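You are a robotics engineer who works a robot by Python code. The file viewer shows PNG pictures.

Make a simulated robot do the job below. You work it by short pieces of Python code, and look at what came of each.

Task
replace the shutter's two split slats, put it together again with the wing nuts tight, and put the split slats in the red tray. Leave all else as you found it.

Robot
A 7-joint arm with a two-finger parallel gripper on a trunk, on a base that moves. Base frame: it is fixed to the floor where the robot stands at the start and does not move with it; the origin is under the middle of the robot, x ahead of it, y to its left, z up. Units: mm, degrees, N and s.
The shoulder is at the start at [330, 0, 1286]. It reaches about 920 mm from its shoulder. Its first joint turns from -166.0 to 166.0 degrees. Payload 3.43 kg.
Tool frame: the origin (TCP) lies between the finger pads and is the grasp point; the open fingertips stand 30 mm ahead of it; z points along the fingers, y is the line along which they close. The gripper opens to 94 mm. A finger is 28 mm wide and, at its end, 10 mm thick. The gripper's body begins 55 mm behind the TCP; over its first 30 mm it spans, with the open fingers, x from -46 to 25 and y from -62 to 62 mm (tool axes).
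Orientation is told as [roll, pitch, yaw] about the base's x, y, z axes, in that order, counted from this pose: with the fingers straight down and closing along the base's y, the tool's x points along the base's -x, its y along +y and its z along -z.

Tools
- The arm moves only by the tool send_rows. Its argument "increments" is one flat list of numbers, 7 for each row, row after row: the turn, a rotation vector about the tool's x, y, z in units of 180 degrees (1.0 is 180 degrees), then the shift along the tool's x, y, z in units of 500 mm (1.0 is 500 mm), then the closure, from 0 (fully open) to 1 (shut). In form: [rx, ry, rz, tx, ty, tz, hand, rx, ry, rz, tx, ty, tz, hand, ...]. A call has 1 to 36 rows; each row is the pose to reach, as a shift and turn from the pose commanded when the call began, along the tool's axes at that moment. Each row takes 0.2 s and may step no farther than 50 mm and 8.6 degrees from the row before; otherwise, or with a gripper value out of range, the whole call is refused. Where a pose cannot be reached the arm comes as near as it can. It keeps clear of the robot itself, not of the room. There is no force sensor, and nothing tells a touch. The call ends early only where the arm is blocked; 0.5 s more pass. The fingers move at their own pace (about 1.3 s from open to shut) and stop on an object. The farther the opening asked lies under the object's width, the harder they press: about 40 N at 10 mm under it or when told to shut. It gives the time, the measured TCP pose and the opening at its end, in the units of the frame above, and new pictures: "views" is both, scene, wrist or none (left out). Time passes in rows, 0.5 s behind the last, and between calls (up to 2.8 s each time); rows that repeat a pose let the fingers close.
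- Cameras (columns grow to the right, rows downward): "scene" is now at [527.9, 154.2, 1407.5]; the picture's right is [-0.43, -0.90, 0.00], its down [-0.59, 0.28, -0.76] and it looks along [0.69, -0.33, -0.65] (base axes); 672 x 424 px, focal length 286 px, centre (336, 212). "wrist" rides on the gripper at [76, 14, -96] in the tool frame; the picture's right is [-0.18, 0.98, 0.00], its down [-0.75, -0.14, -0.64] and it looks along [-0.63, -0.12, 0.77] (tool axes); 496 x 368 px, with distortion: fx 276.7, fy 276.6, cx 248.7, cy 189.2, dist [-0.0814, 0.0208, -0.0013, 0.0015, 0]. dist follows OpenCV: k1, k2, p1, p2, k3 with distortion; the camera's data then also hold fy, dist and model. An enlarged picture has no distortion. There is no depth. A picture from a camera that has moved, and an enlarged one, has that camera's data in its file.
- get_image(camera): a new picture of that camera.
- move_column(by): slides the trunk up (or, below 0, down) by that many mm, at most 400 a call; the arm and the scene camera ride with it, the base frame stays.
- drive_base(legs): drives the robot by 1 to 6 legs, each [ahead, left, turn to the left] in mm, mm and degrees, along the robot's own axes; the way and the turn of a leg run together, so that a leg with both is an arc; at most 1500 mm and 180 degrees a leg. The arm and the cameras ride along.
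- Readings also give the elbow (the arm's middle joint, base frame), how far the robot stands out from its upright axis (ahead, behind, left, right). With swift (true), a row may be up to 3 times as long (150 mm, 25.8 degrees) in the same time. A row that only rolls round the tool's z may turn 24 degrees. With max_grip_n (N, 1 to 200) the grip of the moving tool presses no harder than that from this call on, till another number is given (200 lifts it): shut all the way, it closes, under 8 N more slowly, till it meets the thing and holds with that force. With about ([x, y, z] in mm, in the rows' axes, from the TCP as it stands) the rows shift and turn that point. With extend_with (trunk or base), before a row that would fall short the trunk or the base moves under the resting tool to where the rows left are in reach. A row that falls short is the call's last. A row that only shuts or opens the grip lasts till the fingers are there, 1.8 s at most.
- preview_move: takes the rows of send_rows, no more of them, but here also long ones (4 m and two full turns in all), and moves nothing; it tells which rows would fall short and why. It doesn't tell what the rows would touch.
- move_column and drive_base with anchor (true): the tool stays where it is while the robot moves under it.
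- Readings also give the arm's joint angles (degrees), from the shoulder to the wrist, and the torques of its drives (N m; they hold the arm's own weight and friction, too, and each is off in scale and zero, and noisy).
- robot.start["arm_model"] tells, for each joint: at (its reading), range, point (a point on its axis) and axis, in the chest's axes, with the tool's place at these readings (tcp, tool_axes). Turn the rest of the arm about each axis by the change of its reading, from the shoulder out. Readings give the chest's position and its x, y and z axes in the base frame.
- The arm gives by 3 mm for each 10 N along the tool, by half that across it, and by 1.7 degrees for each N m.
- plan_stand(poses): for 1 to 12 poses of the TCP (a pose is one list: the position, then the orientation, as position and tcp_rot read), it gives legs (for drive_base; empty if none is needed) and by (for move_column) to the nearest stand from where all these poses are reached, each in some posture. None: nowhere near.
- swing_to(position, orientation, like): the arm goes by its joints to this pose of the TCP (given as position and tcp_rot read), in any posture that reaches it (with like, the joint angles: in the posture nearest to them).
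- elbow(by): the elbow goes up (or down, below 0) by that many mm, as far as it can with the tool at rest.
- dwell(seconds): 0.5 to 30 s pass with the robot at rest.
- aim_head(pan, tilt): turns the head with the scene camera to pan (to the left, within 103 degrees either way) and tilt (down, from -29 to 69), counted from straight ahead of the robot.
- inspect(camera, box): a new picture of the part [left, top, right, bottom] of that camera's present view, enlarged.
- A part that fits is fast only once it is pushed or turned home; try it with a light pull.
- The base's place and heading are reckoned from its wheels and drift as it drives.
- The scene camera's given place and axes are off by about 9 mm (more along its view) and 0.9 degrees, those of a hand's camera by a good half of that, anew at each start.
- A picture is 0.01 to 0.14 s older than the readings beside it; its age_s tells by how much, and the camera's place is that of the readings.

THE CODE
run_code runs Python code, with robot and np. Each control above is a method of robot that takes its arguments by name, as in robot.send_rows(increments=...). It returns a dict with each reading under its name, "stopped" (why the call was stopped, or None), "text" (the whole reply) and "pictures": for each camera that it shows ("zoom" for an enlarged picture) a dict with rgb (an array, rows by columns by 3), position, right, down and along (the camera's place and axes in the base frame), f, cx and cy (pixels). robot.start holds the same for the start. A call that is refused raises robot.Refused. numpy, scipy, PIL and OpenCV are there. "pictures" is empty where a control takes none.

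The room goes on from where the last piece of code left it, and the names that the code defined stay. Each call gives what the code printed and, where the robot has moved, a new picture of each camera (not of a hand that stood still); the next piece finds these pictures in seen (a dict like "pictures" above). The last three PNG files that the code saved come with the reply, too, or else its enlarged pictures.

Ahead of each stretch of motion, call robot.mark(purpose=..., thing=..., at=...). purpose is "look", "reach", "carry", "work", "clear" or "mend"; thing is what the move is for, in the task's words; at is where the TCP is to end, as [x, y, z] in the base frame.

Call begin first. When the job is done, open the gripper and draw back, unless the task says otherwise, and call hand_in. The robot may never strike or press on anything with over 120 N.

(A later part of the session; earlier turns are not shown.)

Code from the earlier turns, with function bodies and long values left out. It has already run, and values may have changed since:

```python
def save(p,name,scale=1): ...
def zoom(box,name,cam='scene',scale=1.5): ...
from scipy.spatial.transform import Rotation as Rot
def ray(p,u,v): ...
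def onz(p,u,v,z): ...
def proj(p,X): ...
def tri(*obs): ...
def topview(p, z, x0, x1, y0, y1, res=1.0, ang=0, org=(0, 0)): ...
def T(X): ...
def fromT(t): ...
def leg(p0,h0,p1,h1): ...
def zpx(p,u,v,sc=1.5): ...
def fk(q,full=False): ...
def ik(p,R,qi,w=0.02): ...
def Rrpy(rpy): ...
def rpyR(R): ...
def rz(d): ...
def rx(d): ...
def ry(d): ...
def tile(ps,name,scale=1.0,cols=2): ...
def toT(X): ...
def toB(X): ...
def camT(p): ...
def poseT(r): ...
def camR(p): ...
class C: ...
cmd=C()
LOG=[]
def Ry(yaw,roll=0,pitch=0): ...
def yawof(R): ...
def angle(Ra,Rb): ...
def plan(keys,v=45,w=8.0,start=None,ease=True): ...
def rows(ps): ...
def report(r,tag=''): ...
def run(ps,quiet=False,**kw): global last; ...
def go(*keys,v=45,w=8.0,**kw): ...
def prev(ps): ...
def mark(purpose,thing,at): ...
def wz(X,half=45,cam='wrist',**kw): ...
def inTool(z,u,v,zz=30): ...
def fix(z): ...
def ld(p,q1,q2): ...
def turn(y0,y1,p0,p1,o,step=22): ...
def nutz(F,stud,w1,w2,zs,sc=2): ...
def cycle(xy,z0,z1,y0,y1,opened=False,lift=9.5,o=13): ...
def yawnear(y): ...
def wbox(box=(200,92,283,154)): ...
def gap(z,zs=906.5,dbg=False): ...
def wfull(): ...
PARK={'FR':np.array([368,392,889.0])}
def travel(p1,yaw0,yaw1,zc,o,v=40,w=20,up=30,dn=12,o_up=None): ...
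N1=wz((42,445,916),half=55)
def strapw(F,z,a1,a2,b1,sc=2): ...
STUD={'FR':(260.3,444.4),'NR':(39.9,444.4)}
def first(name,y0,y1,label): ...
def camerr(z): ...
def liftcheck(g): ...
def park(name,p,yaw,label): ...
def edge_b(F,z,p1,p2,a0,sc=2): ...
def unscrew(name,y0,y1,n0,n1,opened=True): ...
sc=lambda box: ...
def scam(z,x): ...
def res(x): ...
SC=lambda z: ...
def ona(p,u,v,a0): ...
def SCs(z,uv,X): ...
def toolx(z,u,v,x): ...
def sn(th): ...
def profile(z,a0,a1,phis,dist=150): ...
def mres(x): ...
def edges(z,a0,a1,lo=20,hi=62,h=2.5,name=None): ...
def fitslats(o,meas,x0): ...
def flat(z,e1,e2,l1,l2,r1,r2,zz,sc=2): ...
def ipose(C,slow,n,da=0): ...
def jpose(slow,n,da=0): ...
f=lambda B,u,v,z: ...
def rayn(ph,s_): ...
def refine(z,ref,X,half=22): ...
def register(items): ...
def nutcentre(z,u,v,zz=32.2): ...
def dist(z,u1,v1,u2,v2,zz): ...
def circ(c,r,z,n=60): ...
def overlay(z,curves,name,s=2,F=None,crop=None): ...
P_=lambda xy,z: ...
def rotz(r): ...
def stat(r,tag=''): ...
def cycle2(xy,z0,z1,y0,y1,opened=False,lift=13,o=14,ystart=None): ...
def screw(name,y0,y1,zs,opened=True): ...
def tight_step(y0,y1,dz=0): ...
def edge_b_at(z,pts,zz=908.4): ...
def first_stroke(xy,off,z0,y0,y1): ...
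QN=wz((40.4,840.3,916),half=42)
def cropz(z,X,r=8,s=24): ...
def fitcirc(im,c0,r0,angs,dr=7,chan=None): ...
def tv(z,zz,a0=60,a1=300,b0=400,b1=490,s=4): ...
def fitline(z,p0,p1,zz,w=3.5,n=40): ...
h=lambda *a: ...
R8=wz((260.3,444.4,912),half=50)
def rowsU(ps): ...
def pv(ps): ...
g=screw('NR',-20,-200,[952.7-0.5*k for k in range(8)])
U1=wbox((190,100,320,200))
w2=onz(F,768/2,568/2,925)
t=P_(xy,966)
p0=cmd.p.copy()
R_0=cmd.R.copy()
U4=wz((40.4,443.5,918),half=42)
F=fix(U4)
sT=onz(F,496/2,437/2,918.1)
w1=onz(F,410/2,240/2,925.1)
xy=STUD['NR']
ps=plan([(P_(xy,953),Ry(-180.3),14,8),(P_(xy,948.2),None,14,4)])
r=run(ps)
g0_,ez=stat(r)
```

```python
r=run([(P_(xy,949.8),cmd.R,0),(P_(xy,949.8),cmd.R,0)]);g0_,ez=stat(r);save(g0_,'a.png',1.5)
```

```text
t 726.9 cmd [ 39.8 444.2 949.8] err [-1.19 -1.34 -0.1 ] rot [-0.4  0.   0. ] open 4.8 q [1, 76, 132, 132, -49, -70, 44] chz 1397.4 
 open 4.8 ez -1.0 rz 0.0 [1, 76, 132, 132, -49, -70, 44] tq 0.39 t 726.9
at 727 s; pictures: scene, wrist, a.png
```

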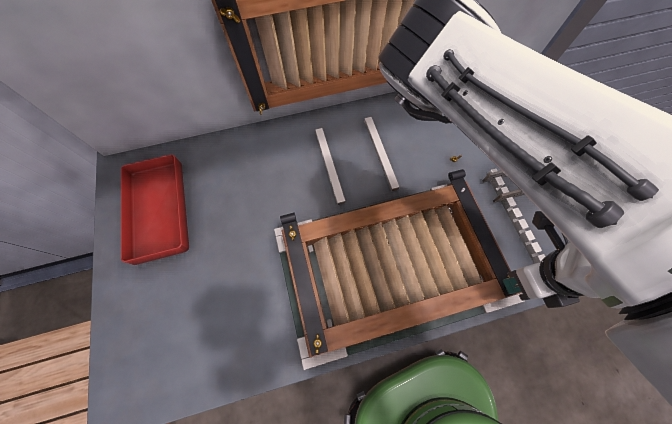

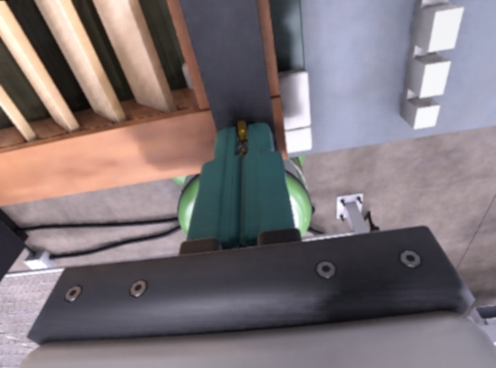

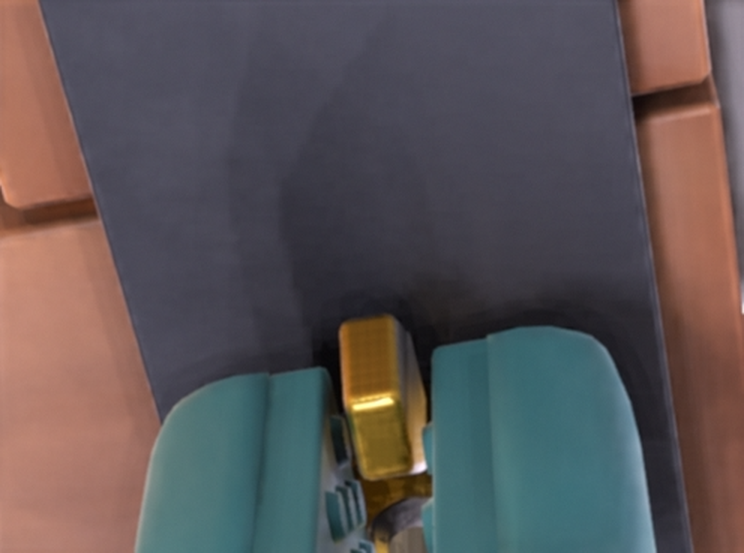

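```python
q=P_(xy,949.8)
r=run([(q,cmd.R,10),(q,cmd.R,0)]);g0_,ez=stat(r)
assert 1.2<r['opening']<3.2
r=tight_step(-180.3,-188);g,ez=stat(r);tile([g0_,g],'a.png',1.5)
```

```text
t 728.1 cmd [ 39.8 444.2 949.8] err [-2.44 -0.51 -2.  ] rot [-0.1  0.2  0. ] open 4.8 q [1, 76, 132, 132, -50, -70, 44] chz 1397.4 
 open 4.8 ez -1.6 rz 0.0 [1, 76, 132, 132, -50, -70, 44] tq 0.32 t 728.1
Traceback (most recent call last):
  File "code177", line 3, in <module>
    assert 1.2<r['opening']<3.2
           ^^^^^^^^^^^^^^^^^^^^
AssertionError
at 728 s; pictures: scene, wrist, 836_zoom.png
```

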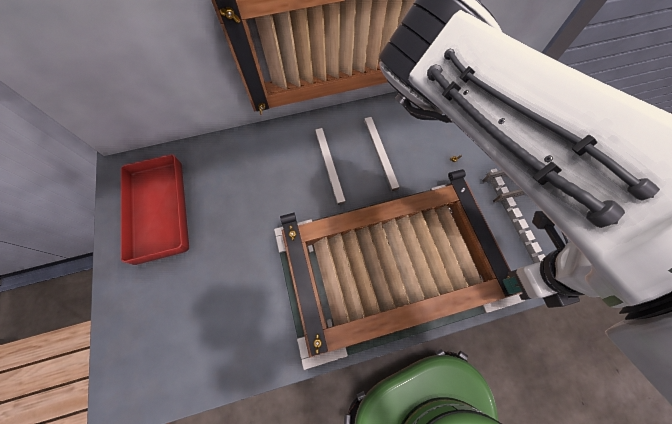

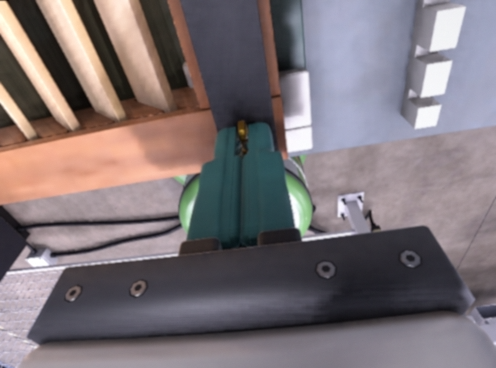

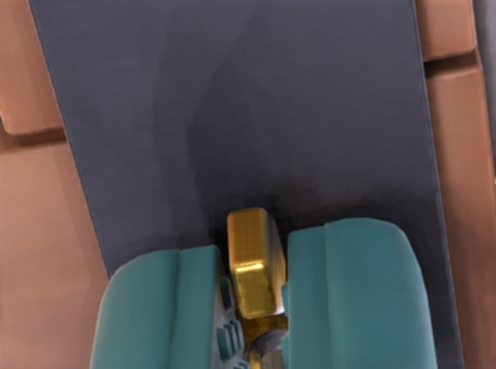

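```python
q=P_(xy,949.5)
r=run([(cmd.p.copy(),cmd.R,10),(P_(xy,954.5),cmd.R,11),(P_(xy,952),cmd.R,11),(q,cmd.R,11),(q,cmd.R,0)]);g0_,ez=stat(r)
assert 1.2<r['opening']<3.2
r=tight_step(-180.3,-188);g,ez=stat(r);tile([g0_,g],'a.png',1.5)
```

```text
t 730.1 cmd [ 39.8 444.2 949.5] err [-0.56 -0.68 -1.9 ] rot [-0.2  0.2  0. ] open 12.4 q [1, 76, 132, 132, -50, -70, 44] chz 1397.4 
 open 12.4 ez -1.9 rz 0.0 [1, 76, 132, 132, -50, -70, 44] tq 0.39 t 730.1
Traceback (most recent call last):
  File "code178", line 3, in <module>
    assert 1.2<r['opening']<3.2
           ^^^^^^^^^^^^^^^^^^^^
AssertionError
at 730 s; pictures: scene, wrist, 839_zoom.png
```

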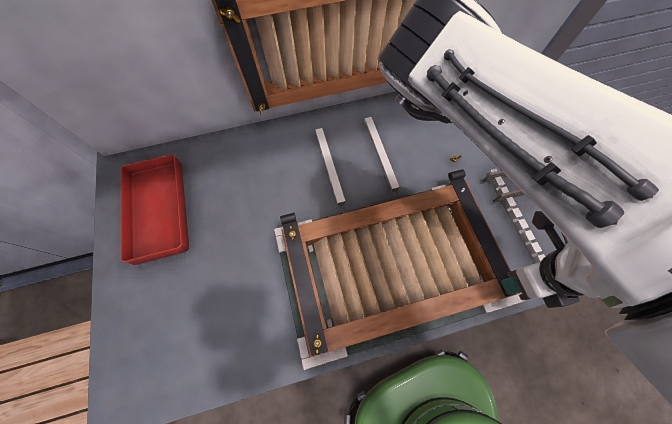

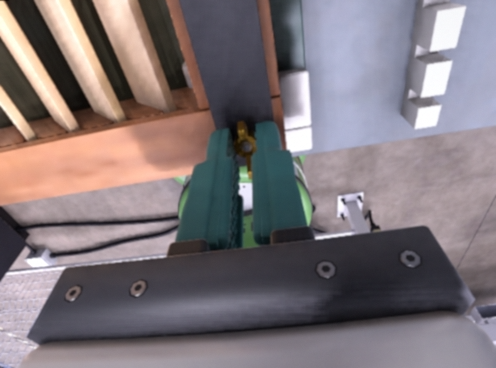

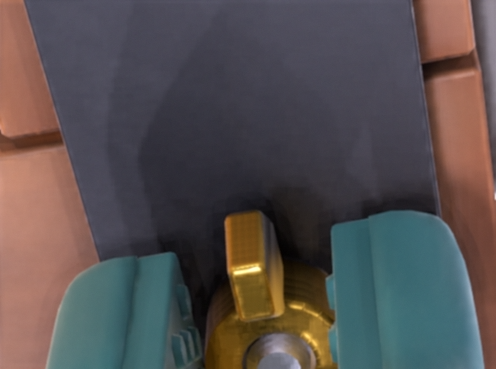

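```python
rr_=robot.get_image(camera='wrist');print(rr_['text'][:400])
V1=wbox((200,86,283,148));V2=wz((40,444,916),half=42);save(V2,'a.png',2)
def width(z,L,R_,zz=909.1):
    a_=fitline(z,*L,zz,w=4);b_=fitline(z,*R_,zz,w=4);print(a_,'|',b_,'| width',abs(float(a_.split(':')[1].split()[0])-float(b_.split(':')[1].split()[0])))
width(V1,((27,5),(92,240)),((413,5),(436,200)))
width(U4,(h(68,5),h(208,385)),(h(748,5),h(810,290)))
width(R8,((66/1.7,3),(250/1.7,620/1.7)),((740/1.7,3),(825/1.7,620/1.7)))
for k in range(3): print(camerr(wbox((200,86,283,148))))
```

```text
taken
at a=62.1: 459.83  ang -0.36  span 22 res 0.01 | at a=57.9: 427.69  ang -0.41  span 18 res 0.01 | width 32.139999999999986
at a=52.7: 459.80  ang -0.23  span 21 res 0.01 | at a=46.4: 427.67  ang -0.37  span 16 res 0.01 | width 32.129999999999995
at a=262.8: 458.78  ang -0.41  span 29 res 0.01 | at a=256.9: 427.07  ang 0.10  span 29 res 0.03 | width 31.70999999999998
[-0.89 -0.25 -1.87]
[-0.89 -0.25 -1.87]
[-0.89 -0.25 -1.87]
at 730 s; pictures: a.png
```

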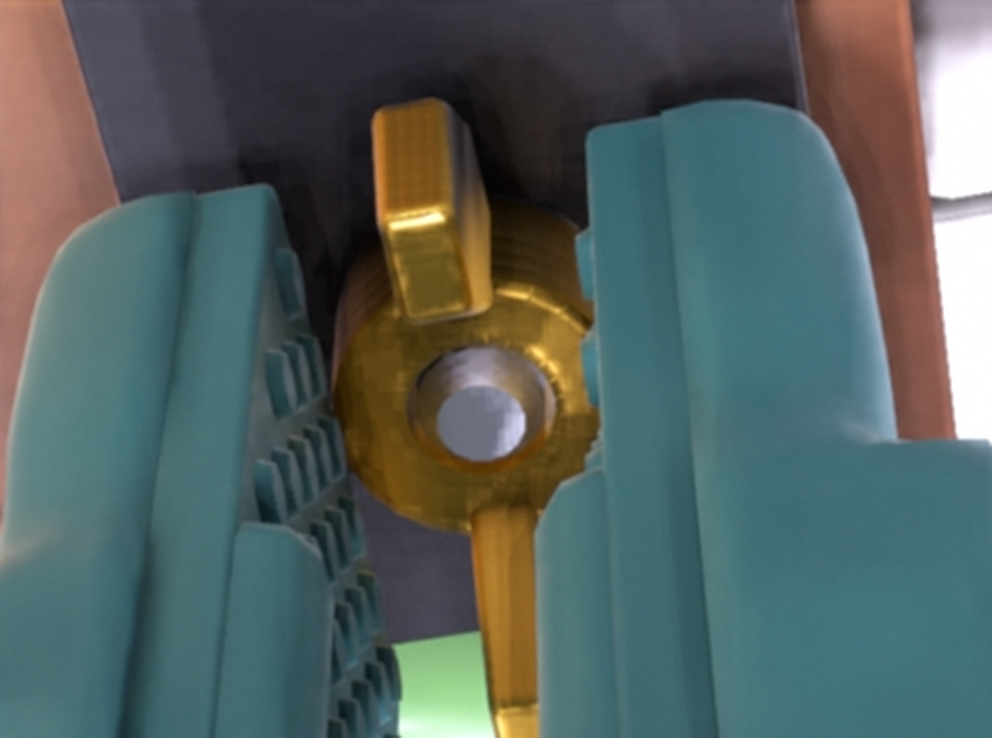

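```python
cmd.p=cmd.p+np.array([-0.8,-0.3,-1.4]);cmd.R=Rot.from_rotvec(np.radians([-0.2,0.2,0])).as_matrix()@cmd.R
STUD['NR']=(39.6,443.8);xy=STUD['NR']
q=P_(xy,950.6);Rg=Ry(-180.3)
r=run([(cmd.p.copy(),cmd.R,16),(P_(xy,954),Rg,16),(q,Rg,16),(q,Rg,0)]);g0_,ez=stat(r)
save(g0_,'a.png',1.5)
if 1.2<r['opening']<3.2:
    r=tight_step(-180.3,-188);g,ez=stat(r);tile([g0_,g],'a.png',1.5)
```

```text
t 732.4 cmd [ 39.6 443.8 950.6] err [ 0.09 -2.    0.  ] rot [ 0.4 -0.  -0.1] open 2.1 q [2, 76, 132, 131, -50, -71, 44] chz 1397.4 
 open 2.1 ez -0.4 rz -0.1 [2, 76, 132, 131, -50, -71, 44] tq 0.41 t 732.4
yaw -188 open 4.2 rz 2.5 tq 1.52 t 733.1
 open 4.2 ez -0.3 rz 2.5 [3, 78, 133, 132, -50, -70, 48] tq 1.52 t 733.1
at 733 s; pictures: scene, wrist, a.png
```

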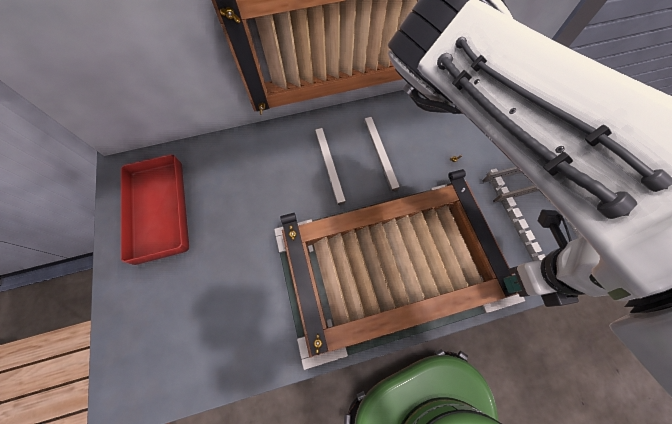

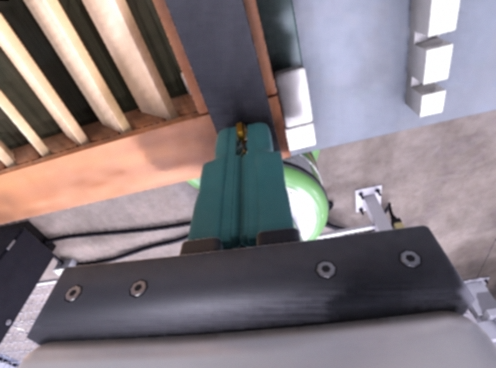

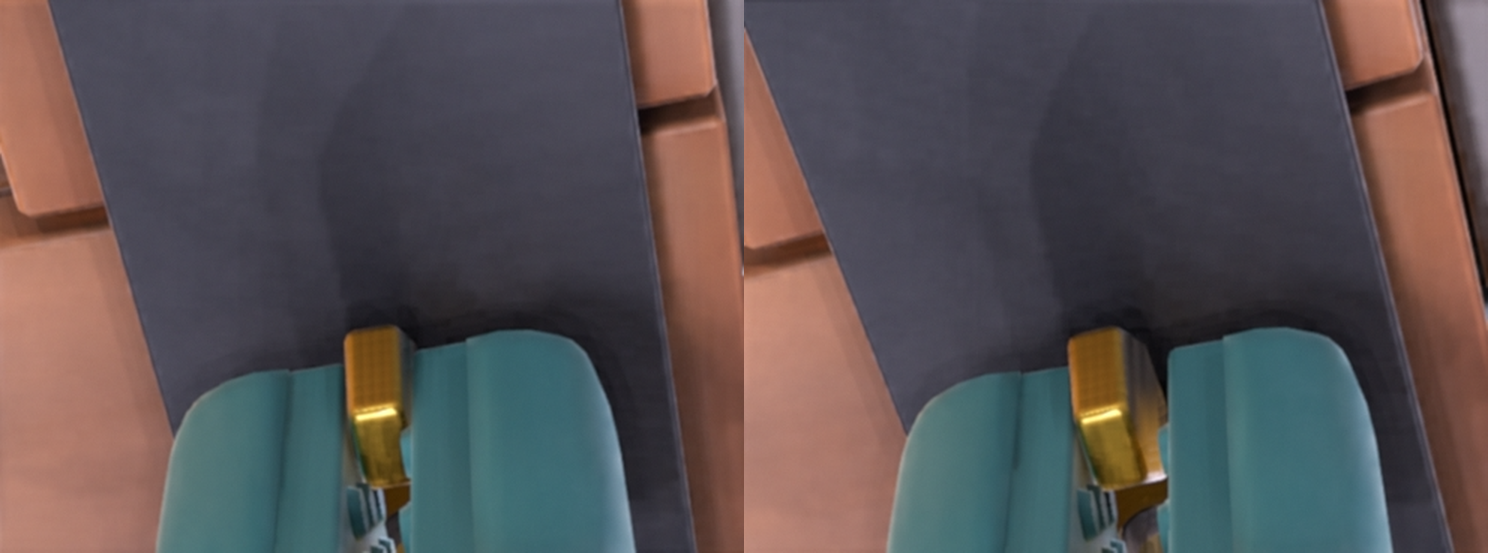

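```python
mark('clear','near-right wing nut',P_(xy,972))
run([(cmd.p.copy(),cmd.R,15)],quiet=True)
V3=wz((39.6,443.8,916),half=42)
tile([cropz(V3,(39.8,444,916)),cropz(V2,(40,444,917.5)),cropz(QN,(40.4,840.3,915.3))],'a.png',1.4,cols=3)
for i in range(0,23): print(i,LOG[i][0],round(yawof(LOG[i][1])),LOG[i][2],poseT(LOG[i][3])[0]-LOG[i][0],np.round(LOG[i][3]['joint angles']).astype(int).tolist(),LOG[i][3]['text'].split("tool's z of:")[1][:18].split('\n')[0])
print(last['text'].split("tool's z of:")[1][:18])
```

```text
0 [ 260.  448. 1010.] -90 48.0 [-1.29  0.68  1.5 ] [-22, 79, 112, 110, -72, -74, 6]  [170.0, -200.0]
1 [258.5 439.  965. ] -90 14.0 [-0.46 -2.62  0.5 ] [-19, 75, 115, 105, -68, -71, 6]  [170.0, -220.0]
2 [260.1 444.2 950.5] -90 14.0 [ 0.69 -1.88  0.4 ] [-20, 74, 116, 104, -67, -70, 7]  [170.0, -220.0]
3 [259.8 443.  948.5] -90 0 [ 1.27 -0.64  1.  ] [-20, 74, 116, 104, -67, -70, 7]  [170.0, -220.0]
4 [259.8 443.  949. ] 90 0 [-0.26  0.15  2.1 ] [-35, 41, 93, 107, -42, -102, -150]  [350.0, -40.0]
5 [259.8 443.  949. ] 90 14 [-1.94 -2.72  0.3 ] [-34, 41, 92, 107, -42, -102, -150]  [350.0, -40.0]
6 [260.3 444.4 949.7] 90 0 [-1.08 -1.01  1.7 ] [-35, 40, 92, 107, -42, -102, -149]  [350.0, -40.0]
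7 [260.3 444.4 950.2] 90 0 [-1.1  -0.87  1.5 ] [-35, 40, 92, 107, -41, -102, -149]  [350.0, -40.0]
8 [260.3 444.4 950.7] 90 0 [-1.16 -1.45  0.4 ] [-35, 40, 92, 108, -41, -102, -149]  [350.0, -40.0]
9 [260.3 444.4 951.2] 90 0 [-0.14 -0.59  0.8 ] [-35, 39, 91, 108, -40, -103, -148]  [350.0, -40.0]
10 [260.3 444.4 951.2] 90 13 [ 0.18 -0.33  0.4 ] [-35, 39, 91, 108, -40, -103, -148]  [350.0, -40.0]
11 [260.3 444.4 953.2] 90 0 [-0.26 -1.25 -1.5 ] [-35, 39, 91, 108, -40, -103, -148]  [350.0, -40.0]
12 [260.3 444.4 953.7] 90 0 [ 0.03 -2.35 -1.4 ] [-36, 38, 91, 108, -40, -104, -147]  [350.0, -40.0]
13 [260.3 444.4 954.2] 90 0 [ 0.17 -2.83 -1.9 ] [-36, 38, 90, 108, -39, -104, -147]  [350.0, -40.0]
14 [260.3 444.4 952.7] 90 13 [-0.53 -2.43  0.1 ] [-36, 38, 90, 108, -39, -104, -147]  [350.0, -40.0]
15 [260.3  444.4  954.34] 90 0 [ 0.15 -2.19 -1.54] [-36, 37, 90, 108, -39, -104, -146]  [350.0, -40.0]
16 [260.3  444.4  954.82] 90 0 [-1.58 -0.   -0.42] [-36, 37, 90, 108, -38, -105, -146]  [350.0, -40.0]
17 [260.3 444.4 955.3] 90 0 [-0.64 -0.59 -0.3 ] [-36, 36, 89, 108, -38, -106, -146]  [350.0, -40.0]
18 [260.3  444.4  955.78] 90 0 [ 0.14 -1.05  0.92] [-36, 36, 88, 109, -37, -106, -145]  [350.0, -40.0]
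19 [260.3  444.4  958.78] 90 0 [ 0.08 -0.13  0.42] [-36, 36, 88, 109, -38, -106, -145]  [350.0, -40.0]
20 [368. 392. 890.] 90 0 [-0.55 -2.01  0.2 ] [-11, 40, 72, 76, -38, -90, -137]  [320.0, -50.0]
21 [368.  392.  885.5] 90 0 [-0.23 -1.75  4.4 ] [-11, 40, 72, 75, -38, -90, -137]  [320.0, -50.0]
22 [368. 392. 889.] 90 13 [ 0.41 -2.24  0.7 ] [-11, 40, 72, 75, -38, -90, -137]  [320.0, -50.0]
 [150.0, -290.0]
t
at 734 s; pictures: scene, wrist, a.png
```

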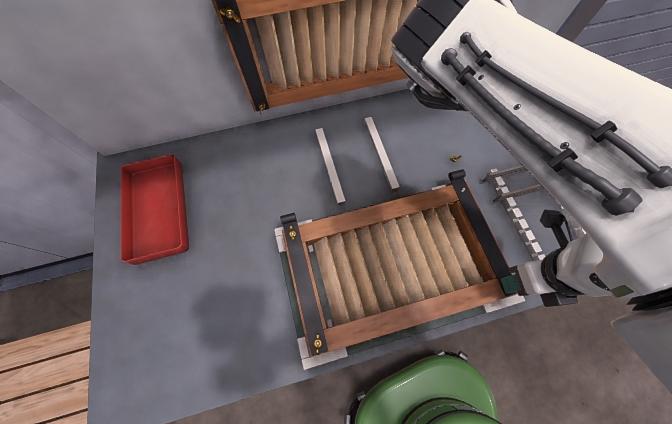

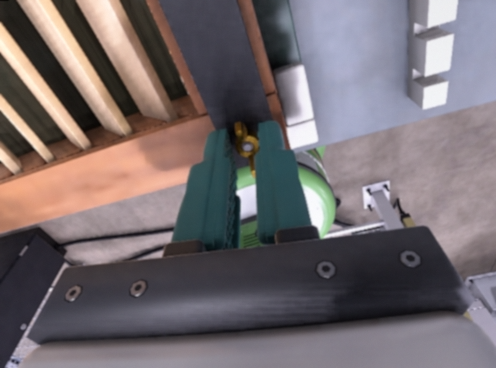

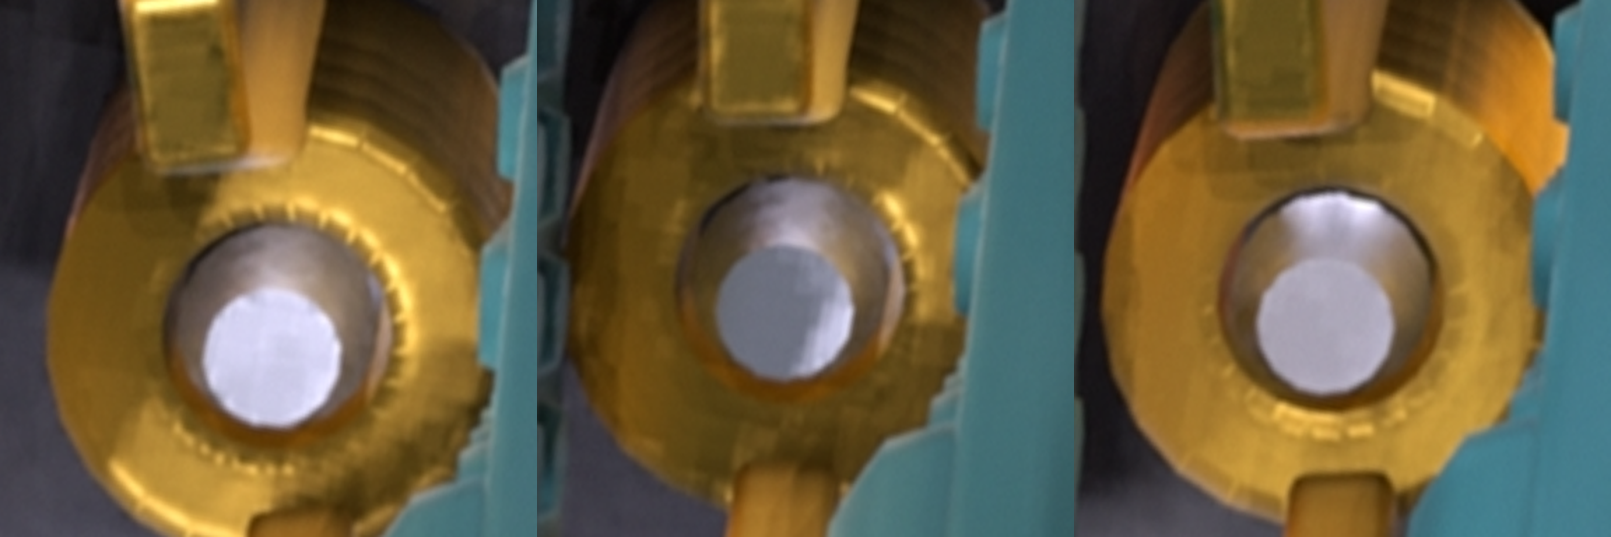

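```python
X1=wbox((120,80,220,154));X2=wbox((30,110,130,184));X3=wbox((255,60,335,160));X4=wbox((0,0,220,200))
tile([X1,X2,X3,X4],'a.png',1.7)
X5=sc((410,250,522,321));X6=sc((300,290,412,361));tile([X5,X6],'b.png',1.3)
```

```text
at 734 s; pictures: a.png, b.png
```

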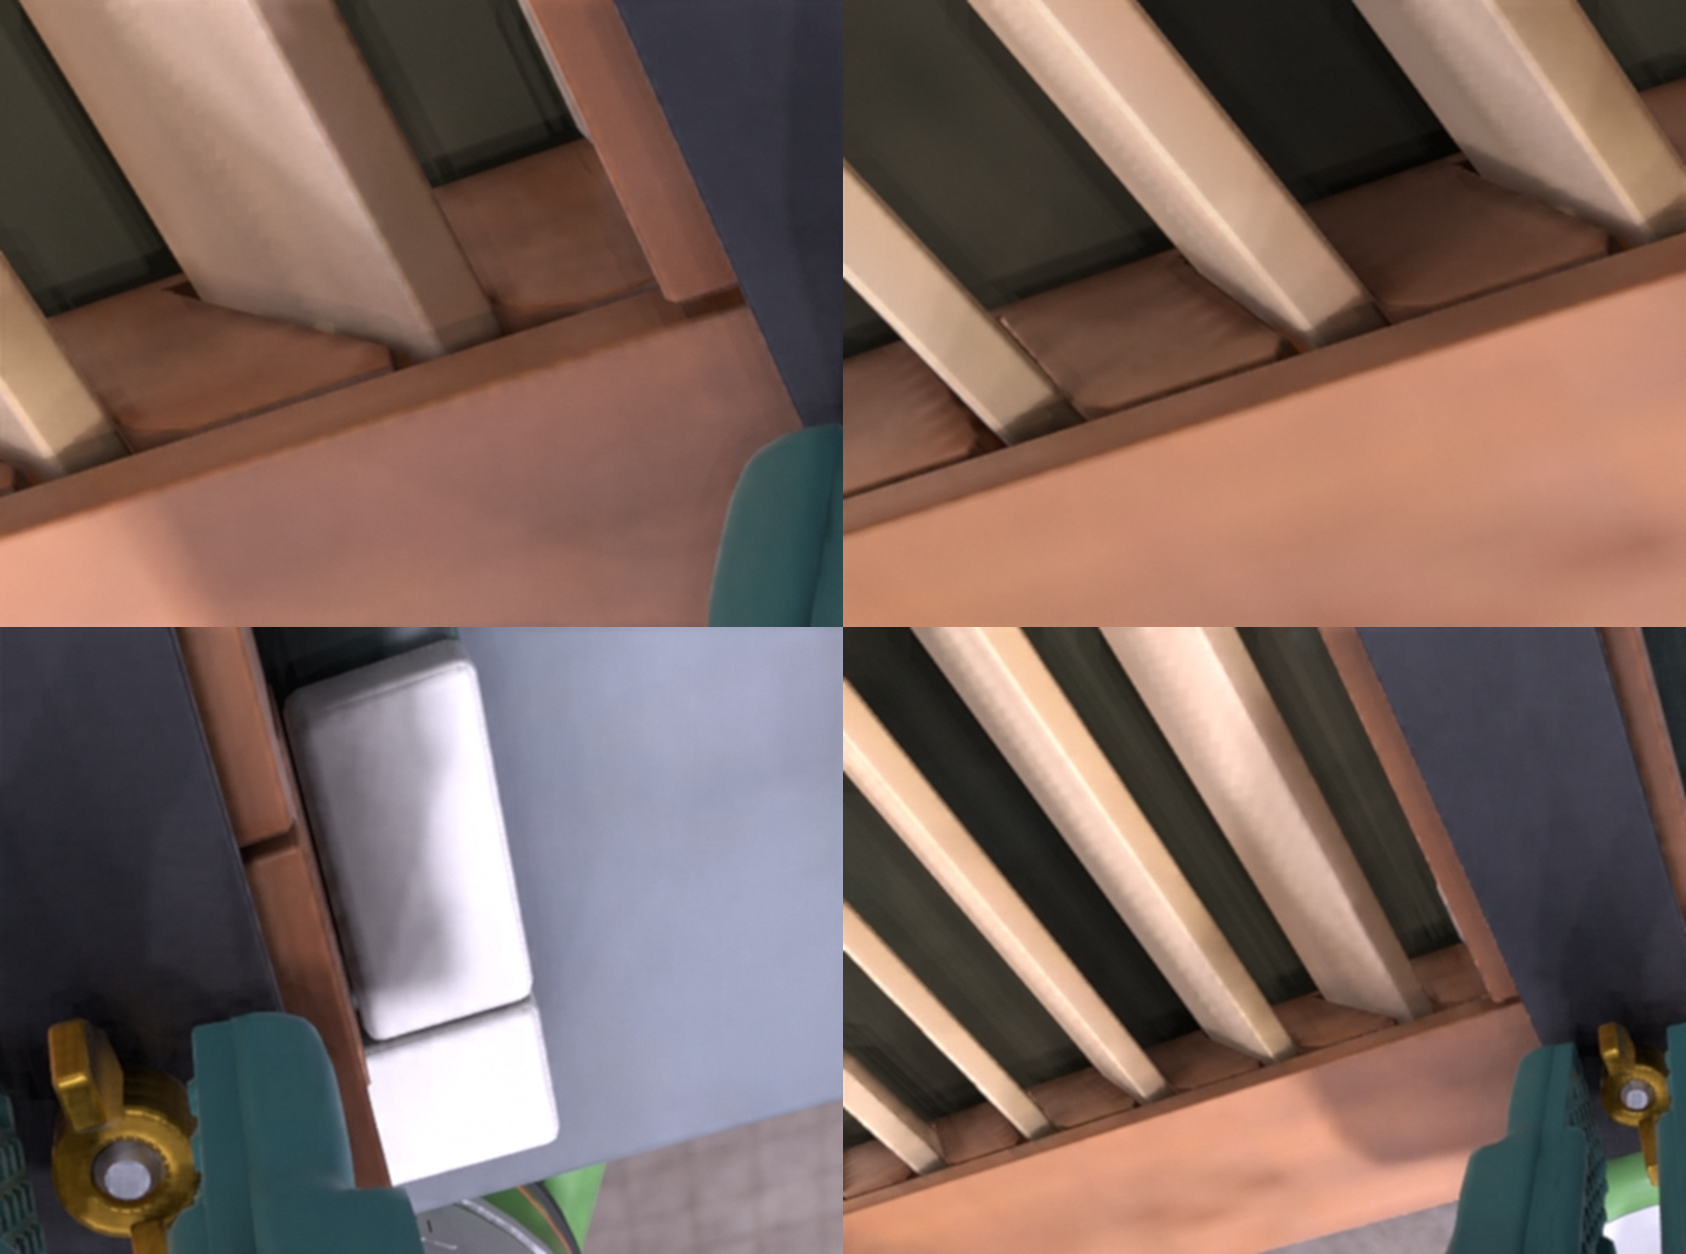

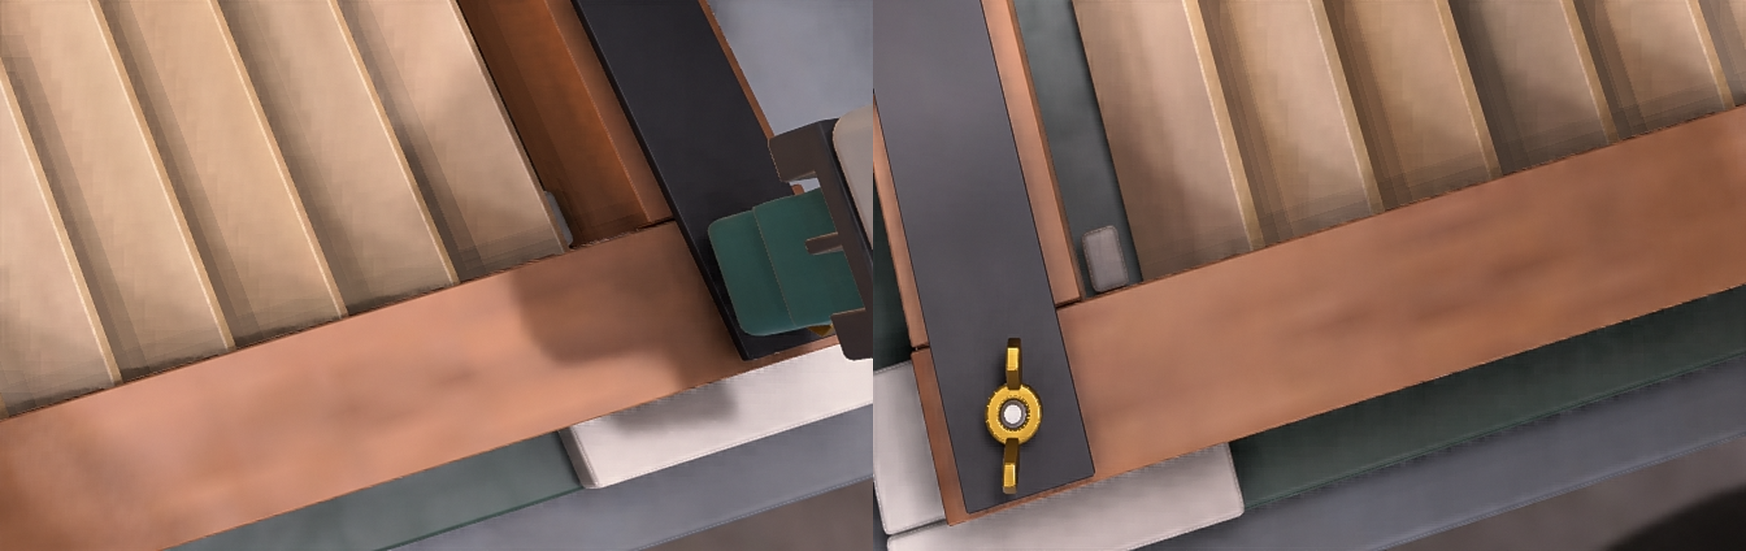

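```python
t=np.array([368,392,901.]);mark('reach','far-right wing nut',PARK['FR'])
ps=travel(t,-188,90,974,14,v=36,w=21)
assert pv(ps)
run(ps,swift=True)
Q18=wz((368,392,858),half=42);save(Q18,'a.png',2);print(camerr(Q18))
```

```text
22 every row is in reach
 t 739.1 cmd [368. 392. 901.] err [0.89 1.04 0.2 ] rot [0.2 0.  0.2] open 15.0 q [-12, 42, 73, 77, -39, -92, -138] chz 1397.1 
[ 1.    0.68 -0.94]
at 739 s; pictures: scene, wrist, a.png
```

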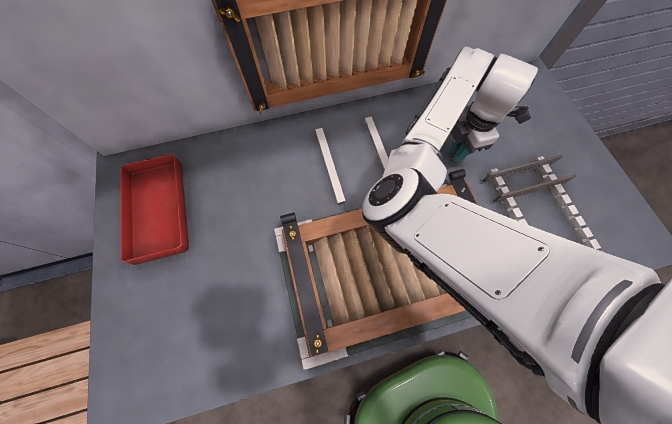

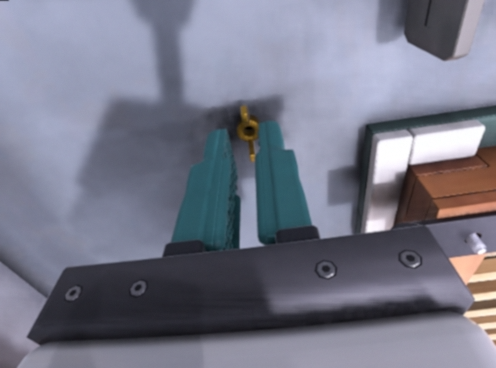

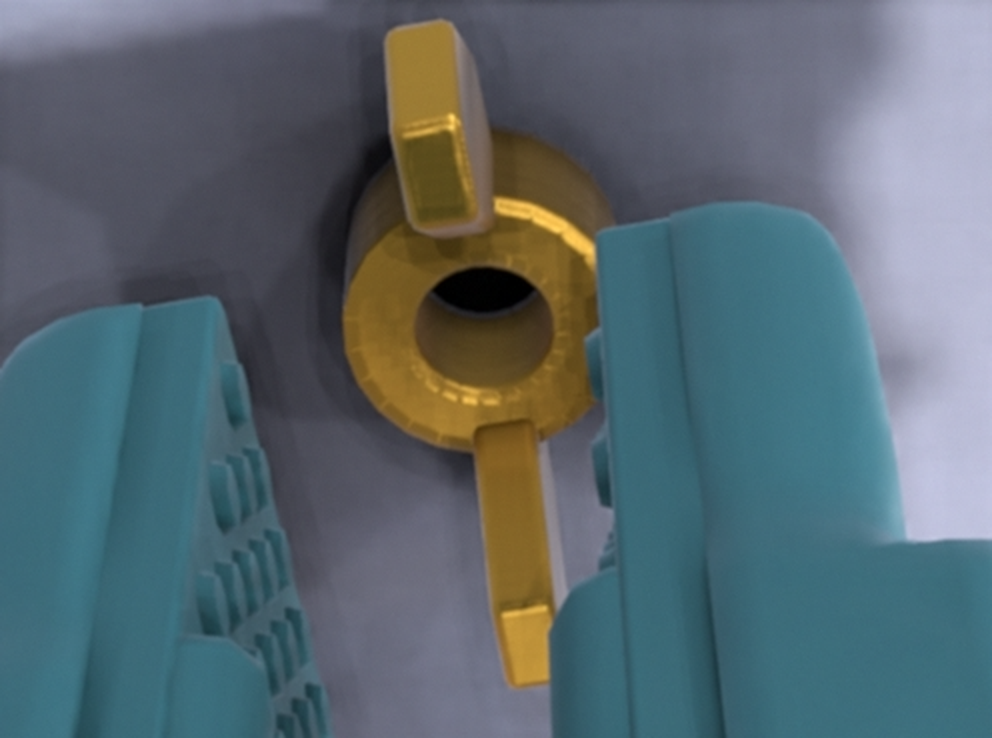

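```python
c=onz(fix(Q18),484/2,327/2,857.9);print(c)
assert np.linalg.norm(c[:2]-[368,392])<3.5
p=np.array([c[0],c[1],889.8])
ps=plan([(p+[0,0,4],None,14,8),(p,None,14,4)])+[(p,cmd.R,0)]
run(ps);Q19=wbox((200,86,283,148))
assert 1.2<last['opening']<3.6
t=np.array([260.0,443.5,973]);mark('carry','far-right wing nut',[260,443.5,953])
ps=plan([(p+[0,0,10],None,None,10),((p[0]-2,p[1]+1,960),None,None,30),((325,412,992),None,None,30),((265,441,990),None,None,28),(t,None,None,10)],w=8.3)
assert pv(ps)
run(ps)
Q20=wz((260,443.5,912),half=30);c=(260.0,443.5)
overlay(Q20,[(circ(c,2.9,909.6),(255,0,0)),(circ(c,2.0,918.6),(0,255,0))],'a.png');save(Q19,'b.png',1.5);print(camerr(Q20))
```

```text
[366.39 388.99 857.9 ]
 t 740.7 cmd [366.39 388.99 889.8 ] err [ 0.46  1.2  -1.7 ] rot [0.2 0.1 0.2] open 2.2 q [-12, 41, 73, 76, -38, -90, -138] chz 1397.1 
11 every row is in reach
 t 743.2 cmd [260.  443.5 973. ] err [-0.67  1.19 -0.2 ] rot [0.3 0.  0.2] open 2.2 q [-35, 36, 87, 111, -39, -109, -146] chz 1398.1 
[-1.4   1.31 -2.  ]
at 743 s; pictures: scene, wrist, a.png, b.png
```

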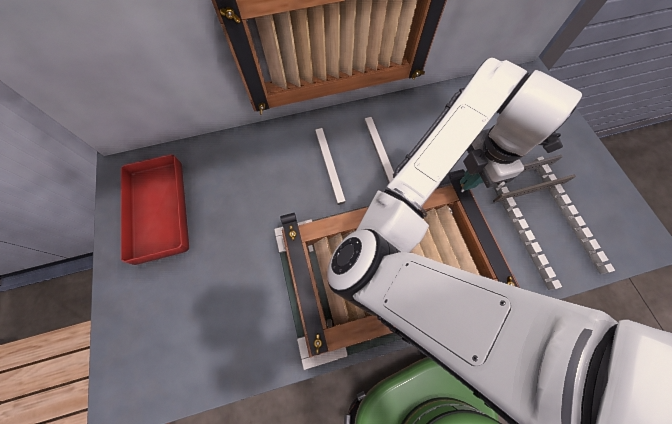

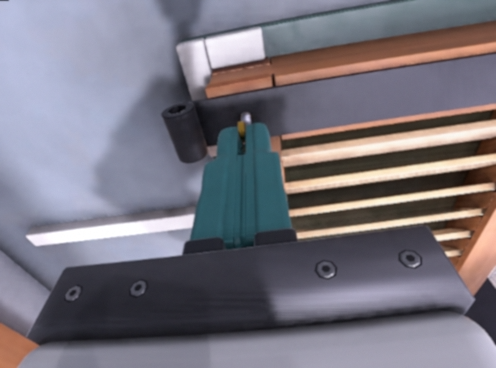

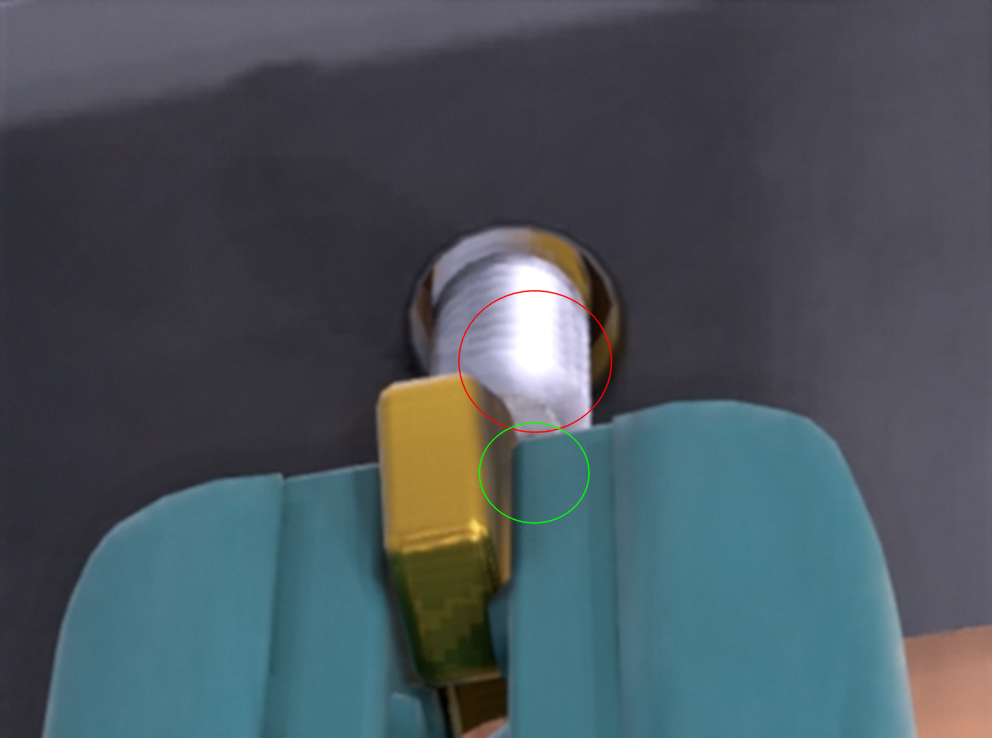

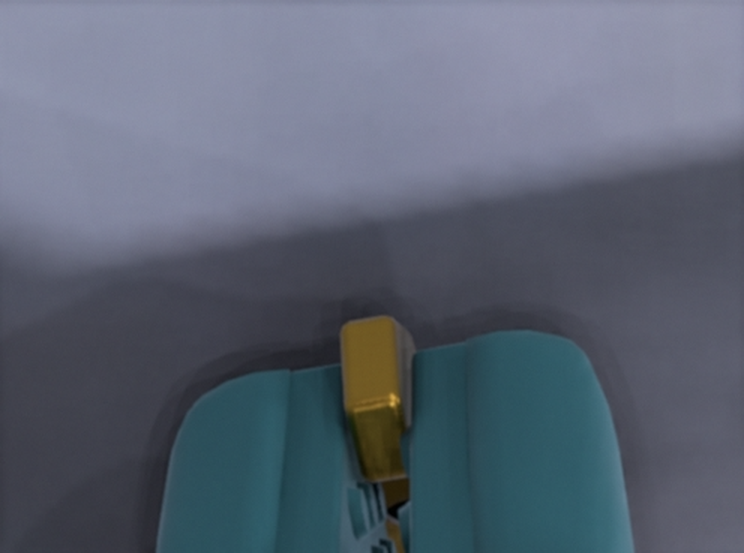

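```python
Q21=wbox((200,60,320,150));save(Q21,'a.png',2)
F=fix(R8);s8=onz(F,456/1.7,390/1.7,918.1);h8=onz(F,478/1.7,353/1.7,909.1);print('R8 stud',s8,'hole',h8,s8-h8)
overlay(R8,[(circ(h8,4.1,909.1),(255,0,0)),(circ(s8,2.0,918.1),(0,255,0)),(circ(s8,3.0,909.1),(0,255,255))],'b.png')
```

```text
R8 stud [258.72 443.32 918.1 ] hole [258.39 442.97 909.1 ] [0.33 0.35 9.  ]
at 743 s; pictures: a.png, b.png
```

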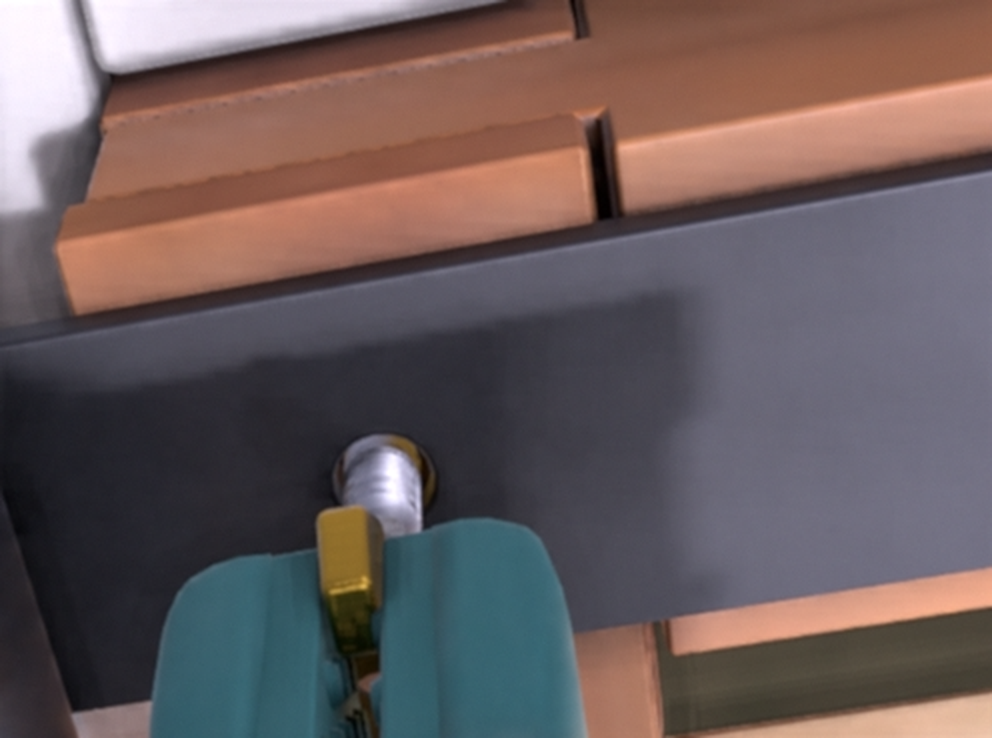

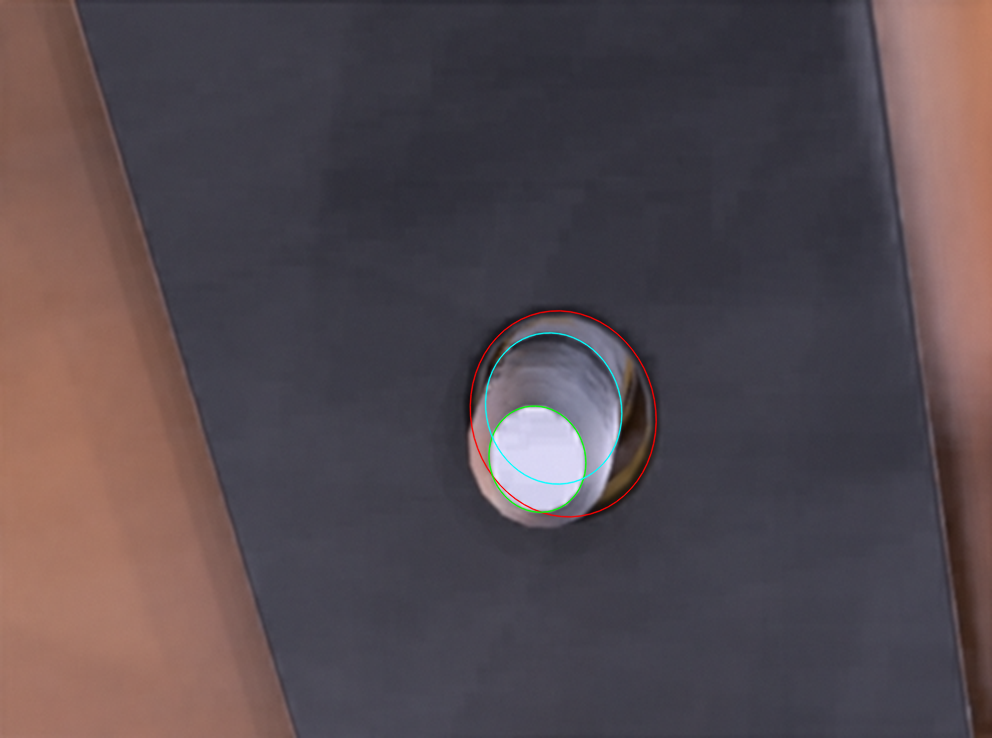

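```python
F=fix(Q21)
for zz in (909,910,911,912):
    e1=[onz(F,u/2,v/2,zz) for u,v in [(3,346),(500,260),(989,175)]];e2=[onz(F,u/2,v/2,zz) for u,v in [(78,711),(580,632),(989,569)]]
    print(zz,np.array(e1)[:,:2].round(1).tolist(),np.array(e2)[:,:2].round(1).tolist())
for zz in (910,911):
    F=fix(Q20);t_=onz(F,515/2,226/2,zz);l_=onz(F,410/2,322/2,zz);r_=onz(F,622/2,318/2,zz);print(zz,'hole top',t_,l_,r_,'stud foot',onz(F,511/2,255/2,zz-1))
c=(260.8,442.2)
overlay(Q20,[(circ(c,3.0,910.8),(255,0,0)),(circ(c,2.0,919.8),(0,255,0)),(circ(c,3.0,917.8),(0,255,255))],'a.png')
```

```text
909 [[286.5, 426.2], [248.9, 426.7], [213.6, 427.2]] [[289.7, 457.8], [247.2, 458.1], [214.2, 458.6]]
910 [[286.2, 425.8], [248.8, 426.3], [213.8, 426.8]] [[289.5, 457.2], [247.2, 457.6], [214.4, 458.0]]
911 [[285.9, 425.5], [248.8, 426.0], [214.0, 426.4]] [[289.2, 456.6], [247.2, 457.0], [214.6, 457.4]]
912 [[285.7, 425.1], [248.8, 425.6], [214.2, 426.0]] [[288.9, 456.1], [247.2, 456.4], [214.8, 456.9]]
910 hole top [259.64 437.85 910.  ] [264.26 440.87 910.  ] [256.38 442.19 910.  ] stud foot [260.1 439.4 909. ]
911 hole top [259.55 437.41 911.  ] [264.14 440.41 911.  ] [256.31 441.72 911.  ] stud foot [260.01 438.95 910.  ]
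at 743 s; pictures: a.png
```

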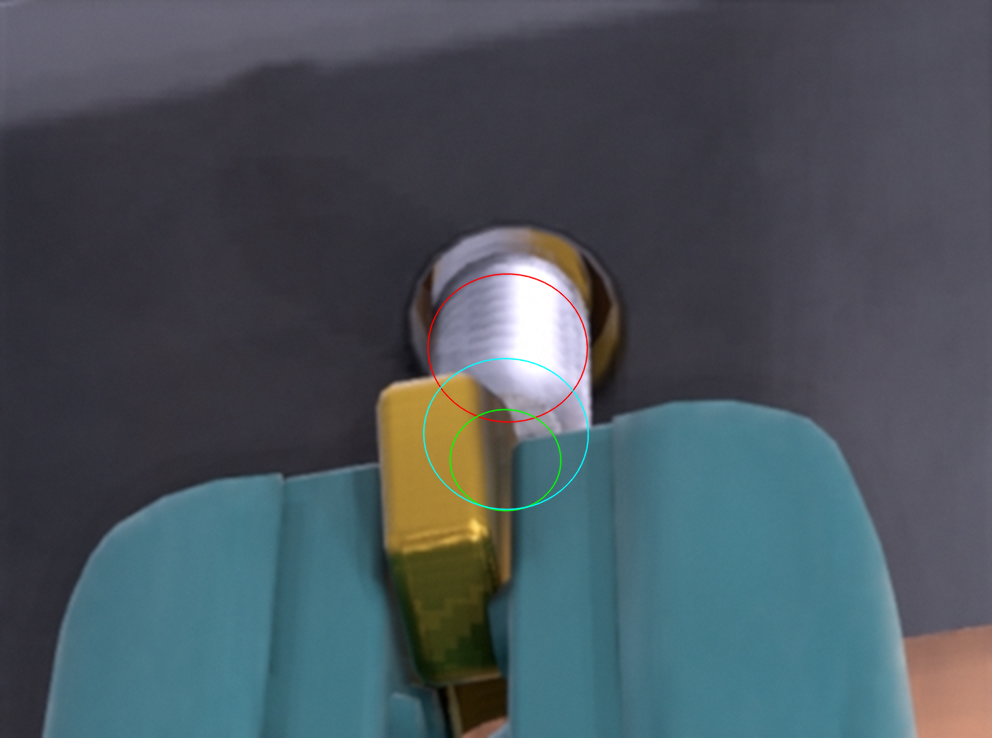

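```python
STUD['FR']=(260.7,441.9);xy=STUD['FR'];mark('work','far-right wing nut',P_(xy,950.8))
go((P_(xy,964),None,0,7),(P_(xy,959),None,0,4),(P_(xy,953.8),None,0,2.5))
gb=wbox((200,86,283,148));ez=(camerr(gb)[2]+poseT(last)[0][2]-cmd.p[2])/2;print(camerr(gb),ez)
assert ez<2.2
ps=[(P_(xy,953.3),Ry(90),0)]+turn(90,-90,P_(xy,953.3),P_(xy,952.9),0,step=20)
r=run(ps);g,ez=stat(r)
r=run([(cmd.p.copy(),cmd.R,14)],quiet=True)
Q22=wz((260.7,441.9,919),half=42);tile([gb,Q22],'a.png',1.6)
```

```text
t 744.6 cmd [260.7 441.9 953.8] err [-1.62  1.47 -0.5 ] rot [0.3 0.1 0.2] open 2.2 q [-35, 36, 89, 108, -38, -106, -146] chz 1397.6 
[-1.09  1.   -0.82] -0.6616683228604643
 t 747.1 cmd [260.7 441.9 952.9] err [-1.35  0.01 -1.2 ] rot [-0.   0.2  0.1] open 2.2 q [-22, 71, 113, 104, -65, -74, 9] chz 1398.3 
 open 2.2 ez -0.8 rz 0.1 [-22, 71, 113, 104, -65, -74, 9] tq 0.33 t 747.1
at 748 s; pictures: scene, wrist, a.png
```

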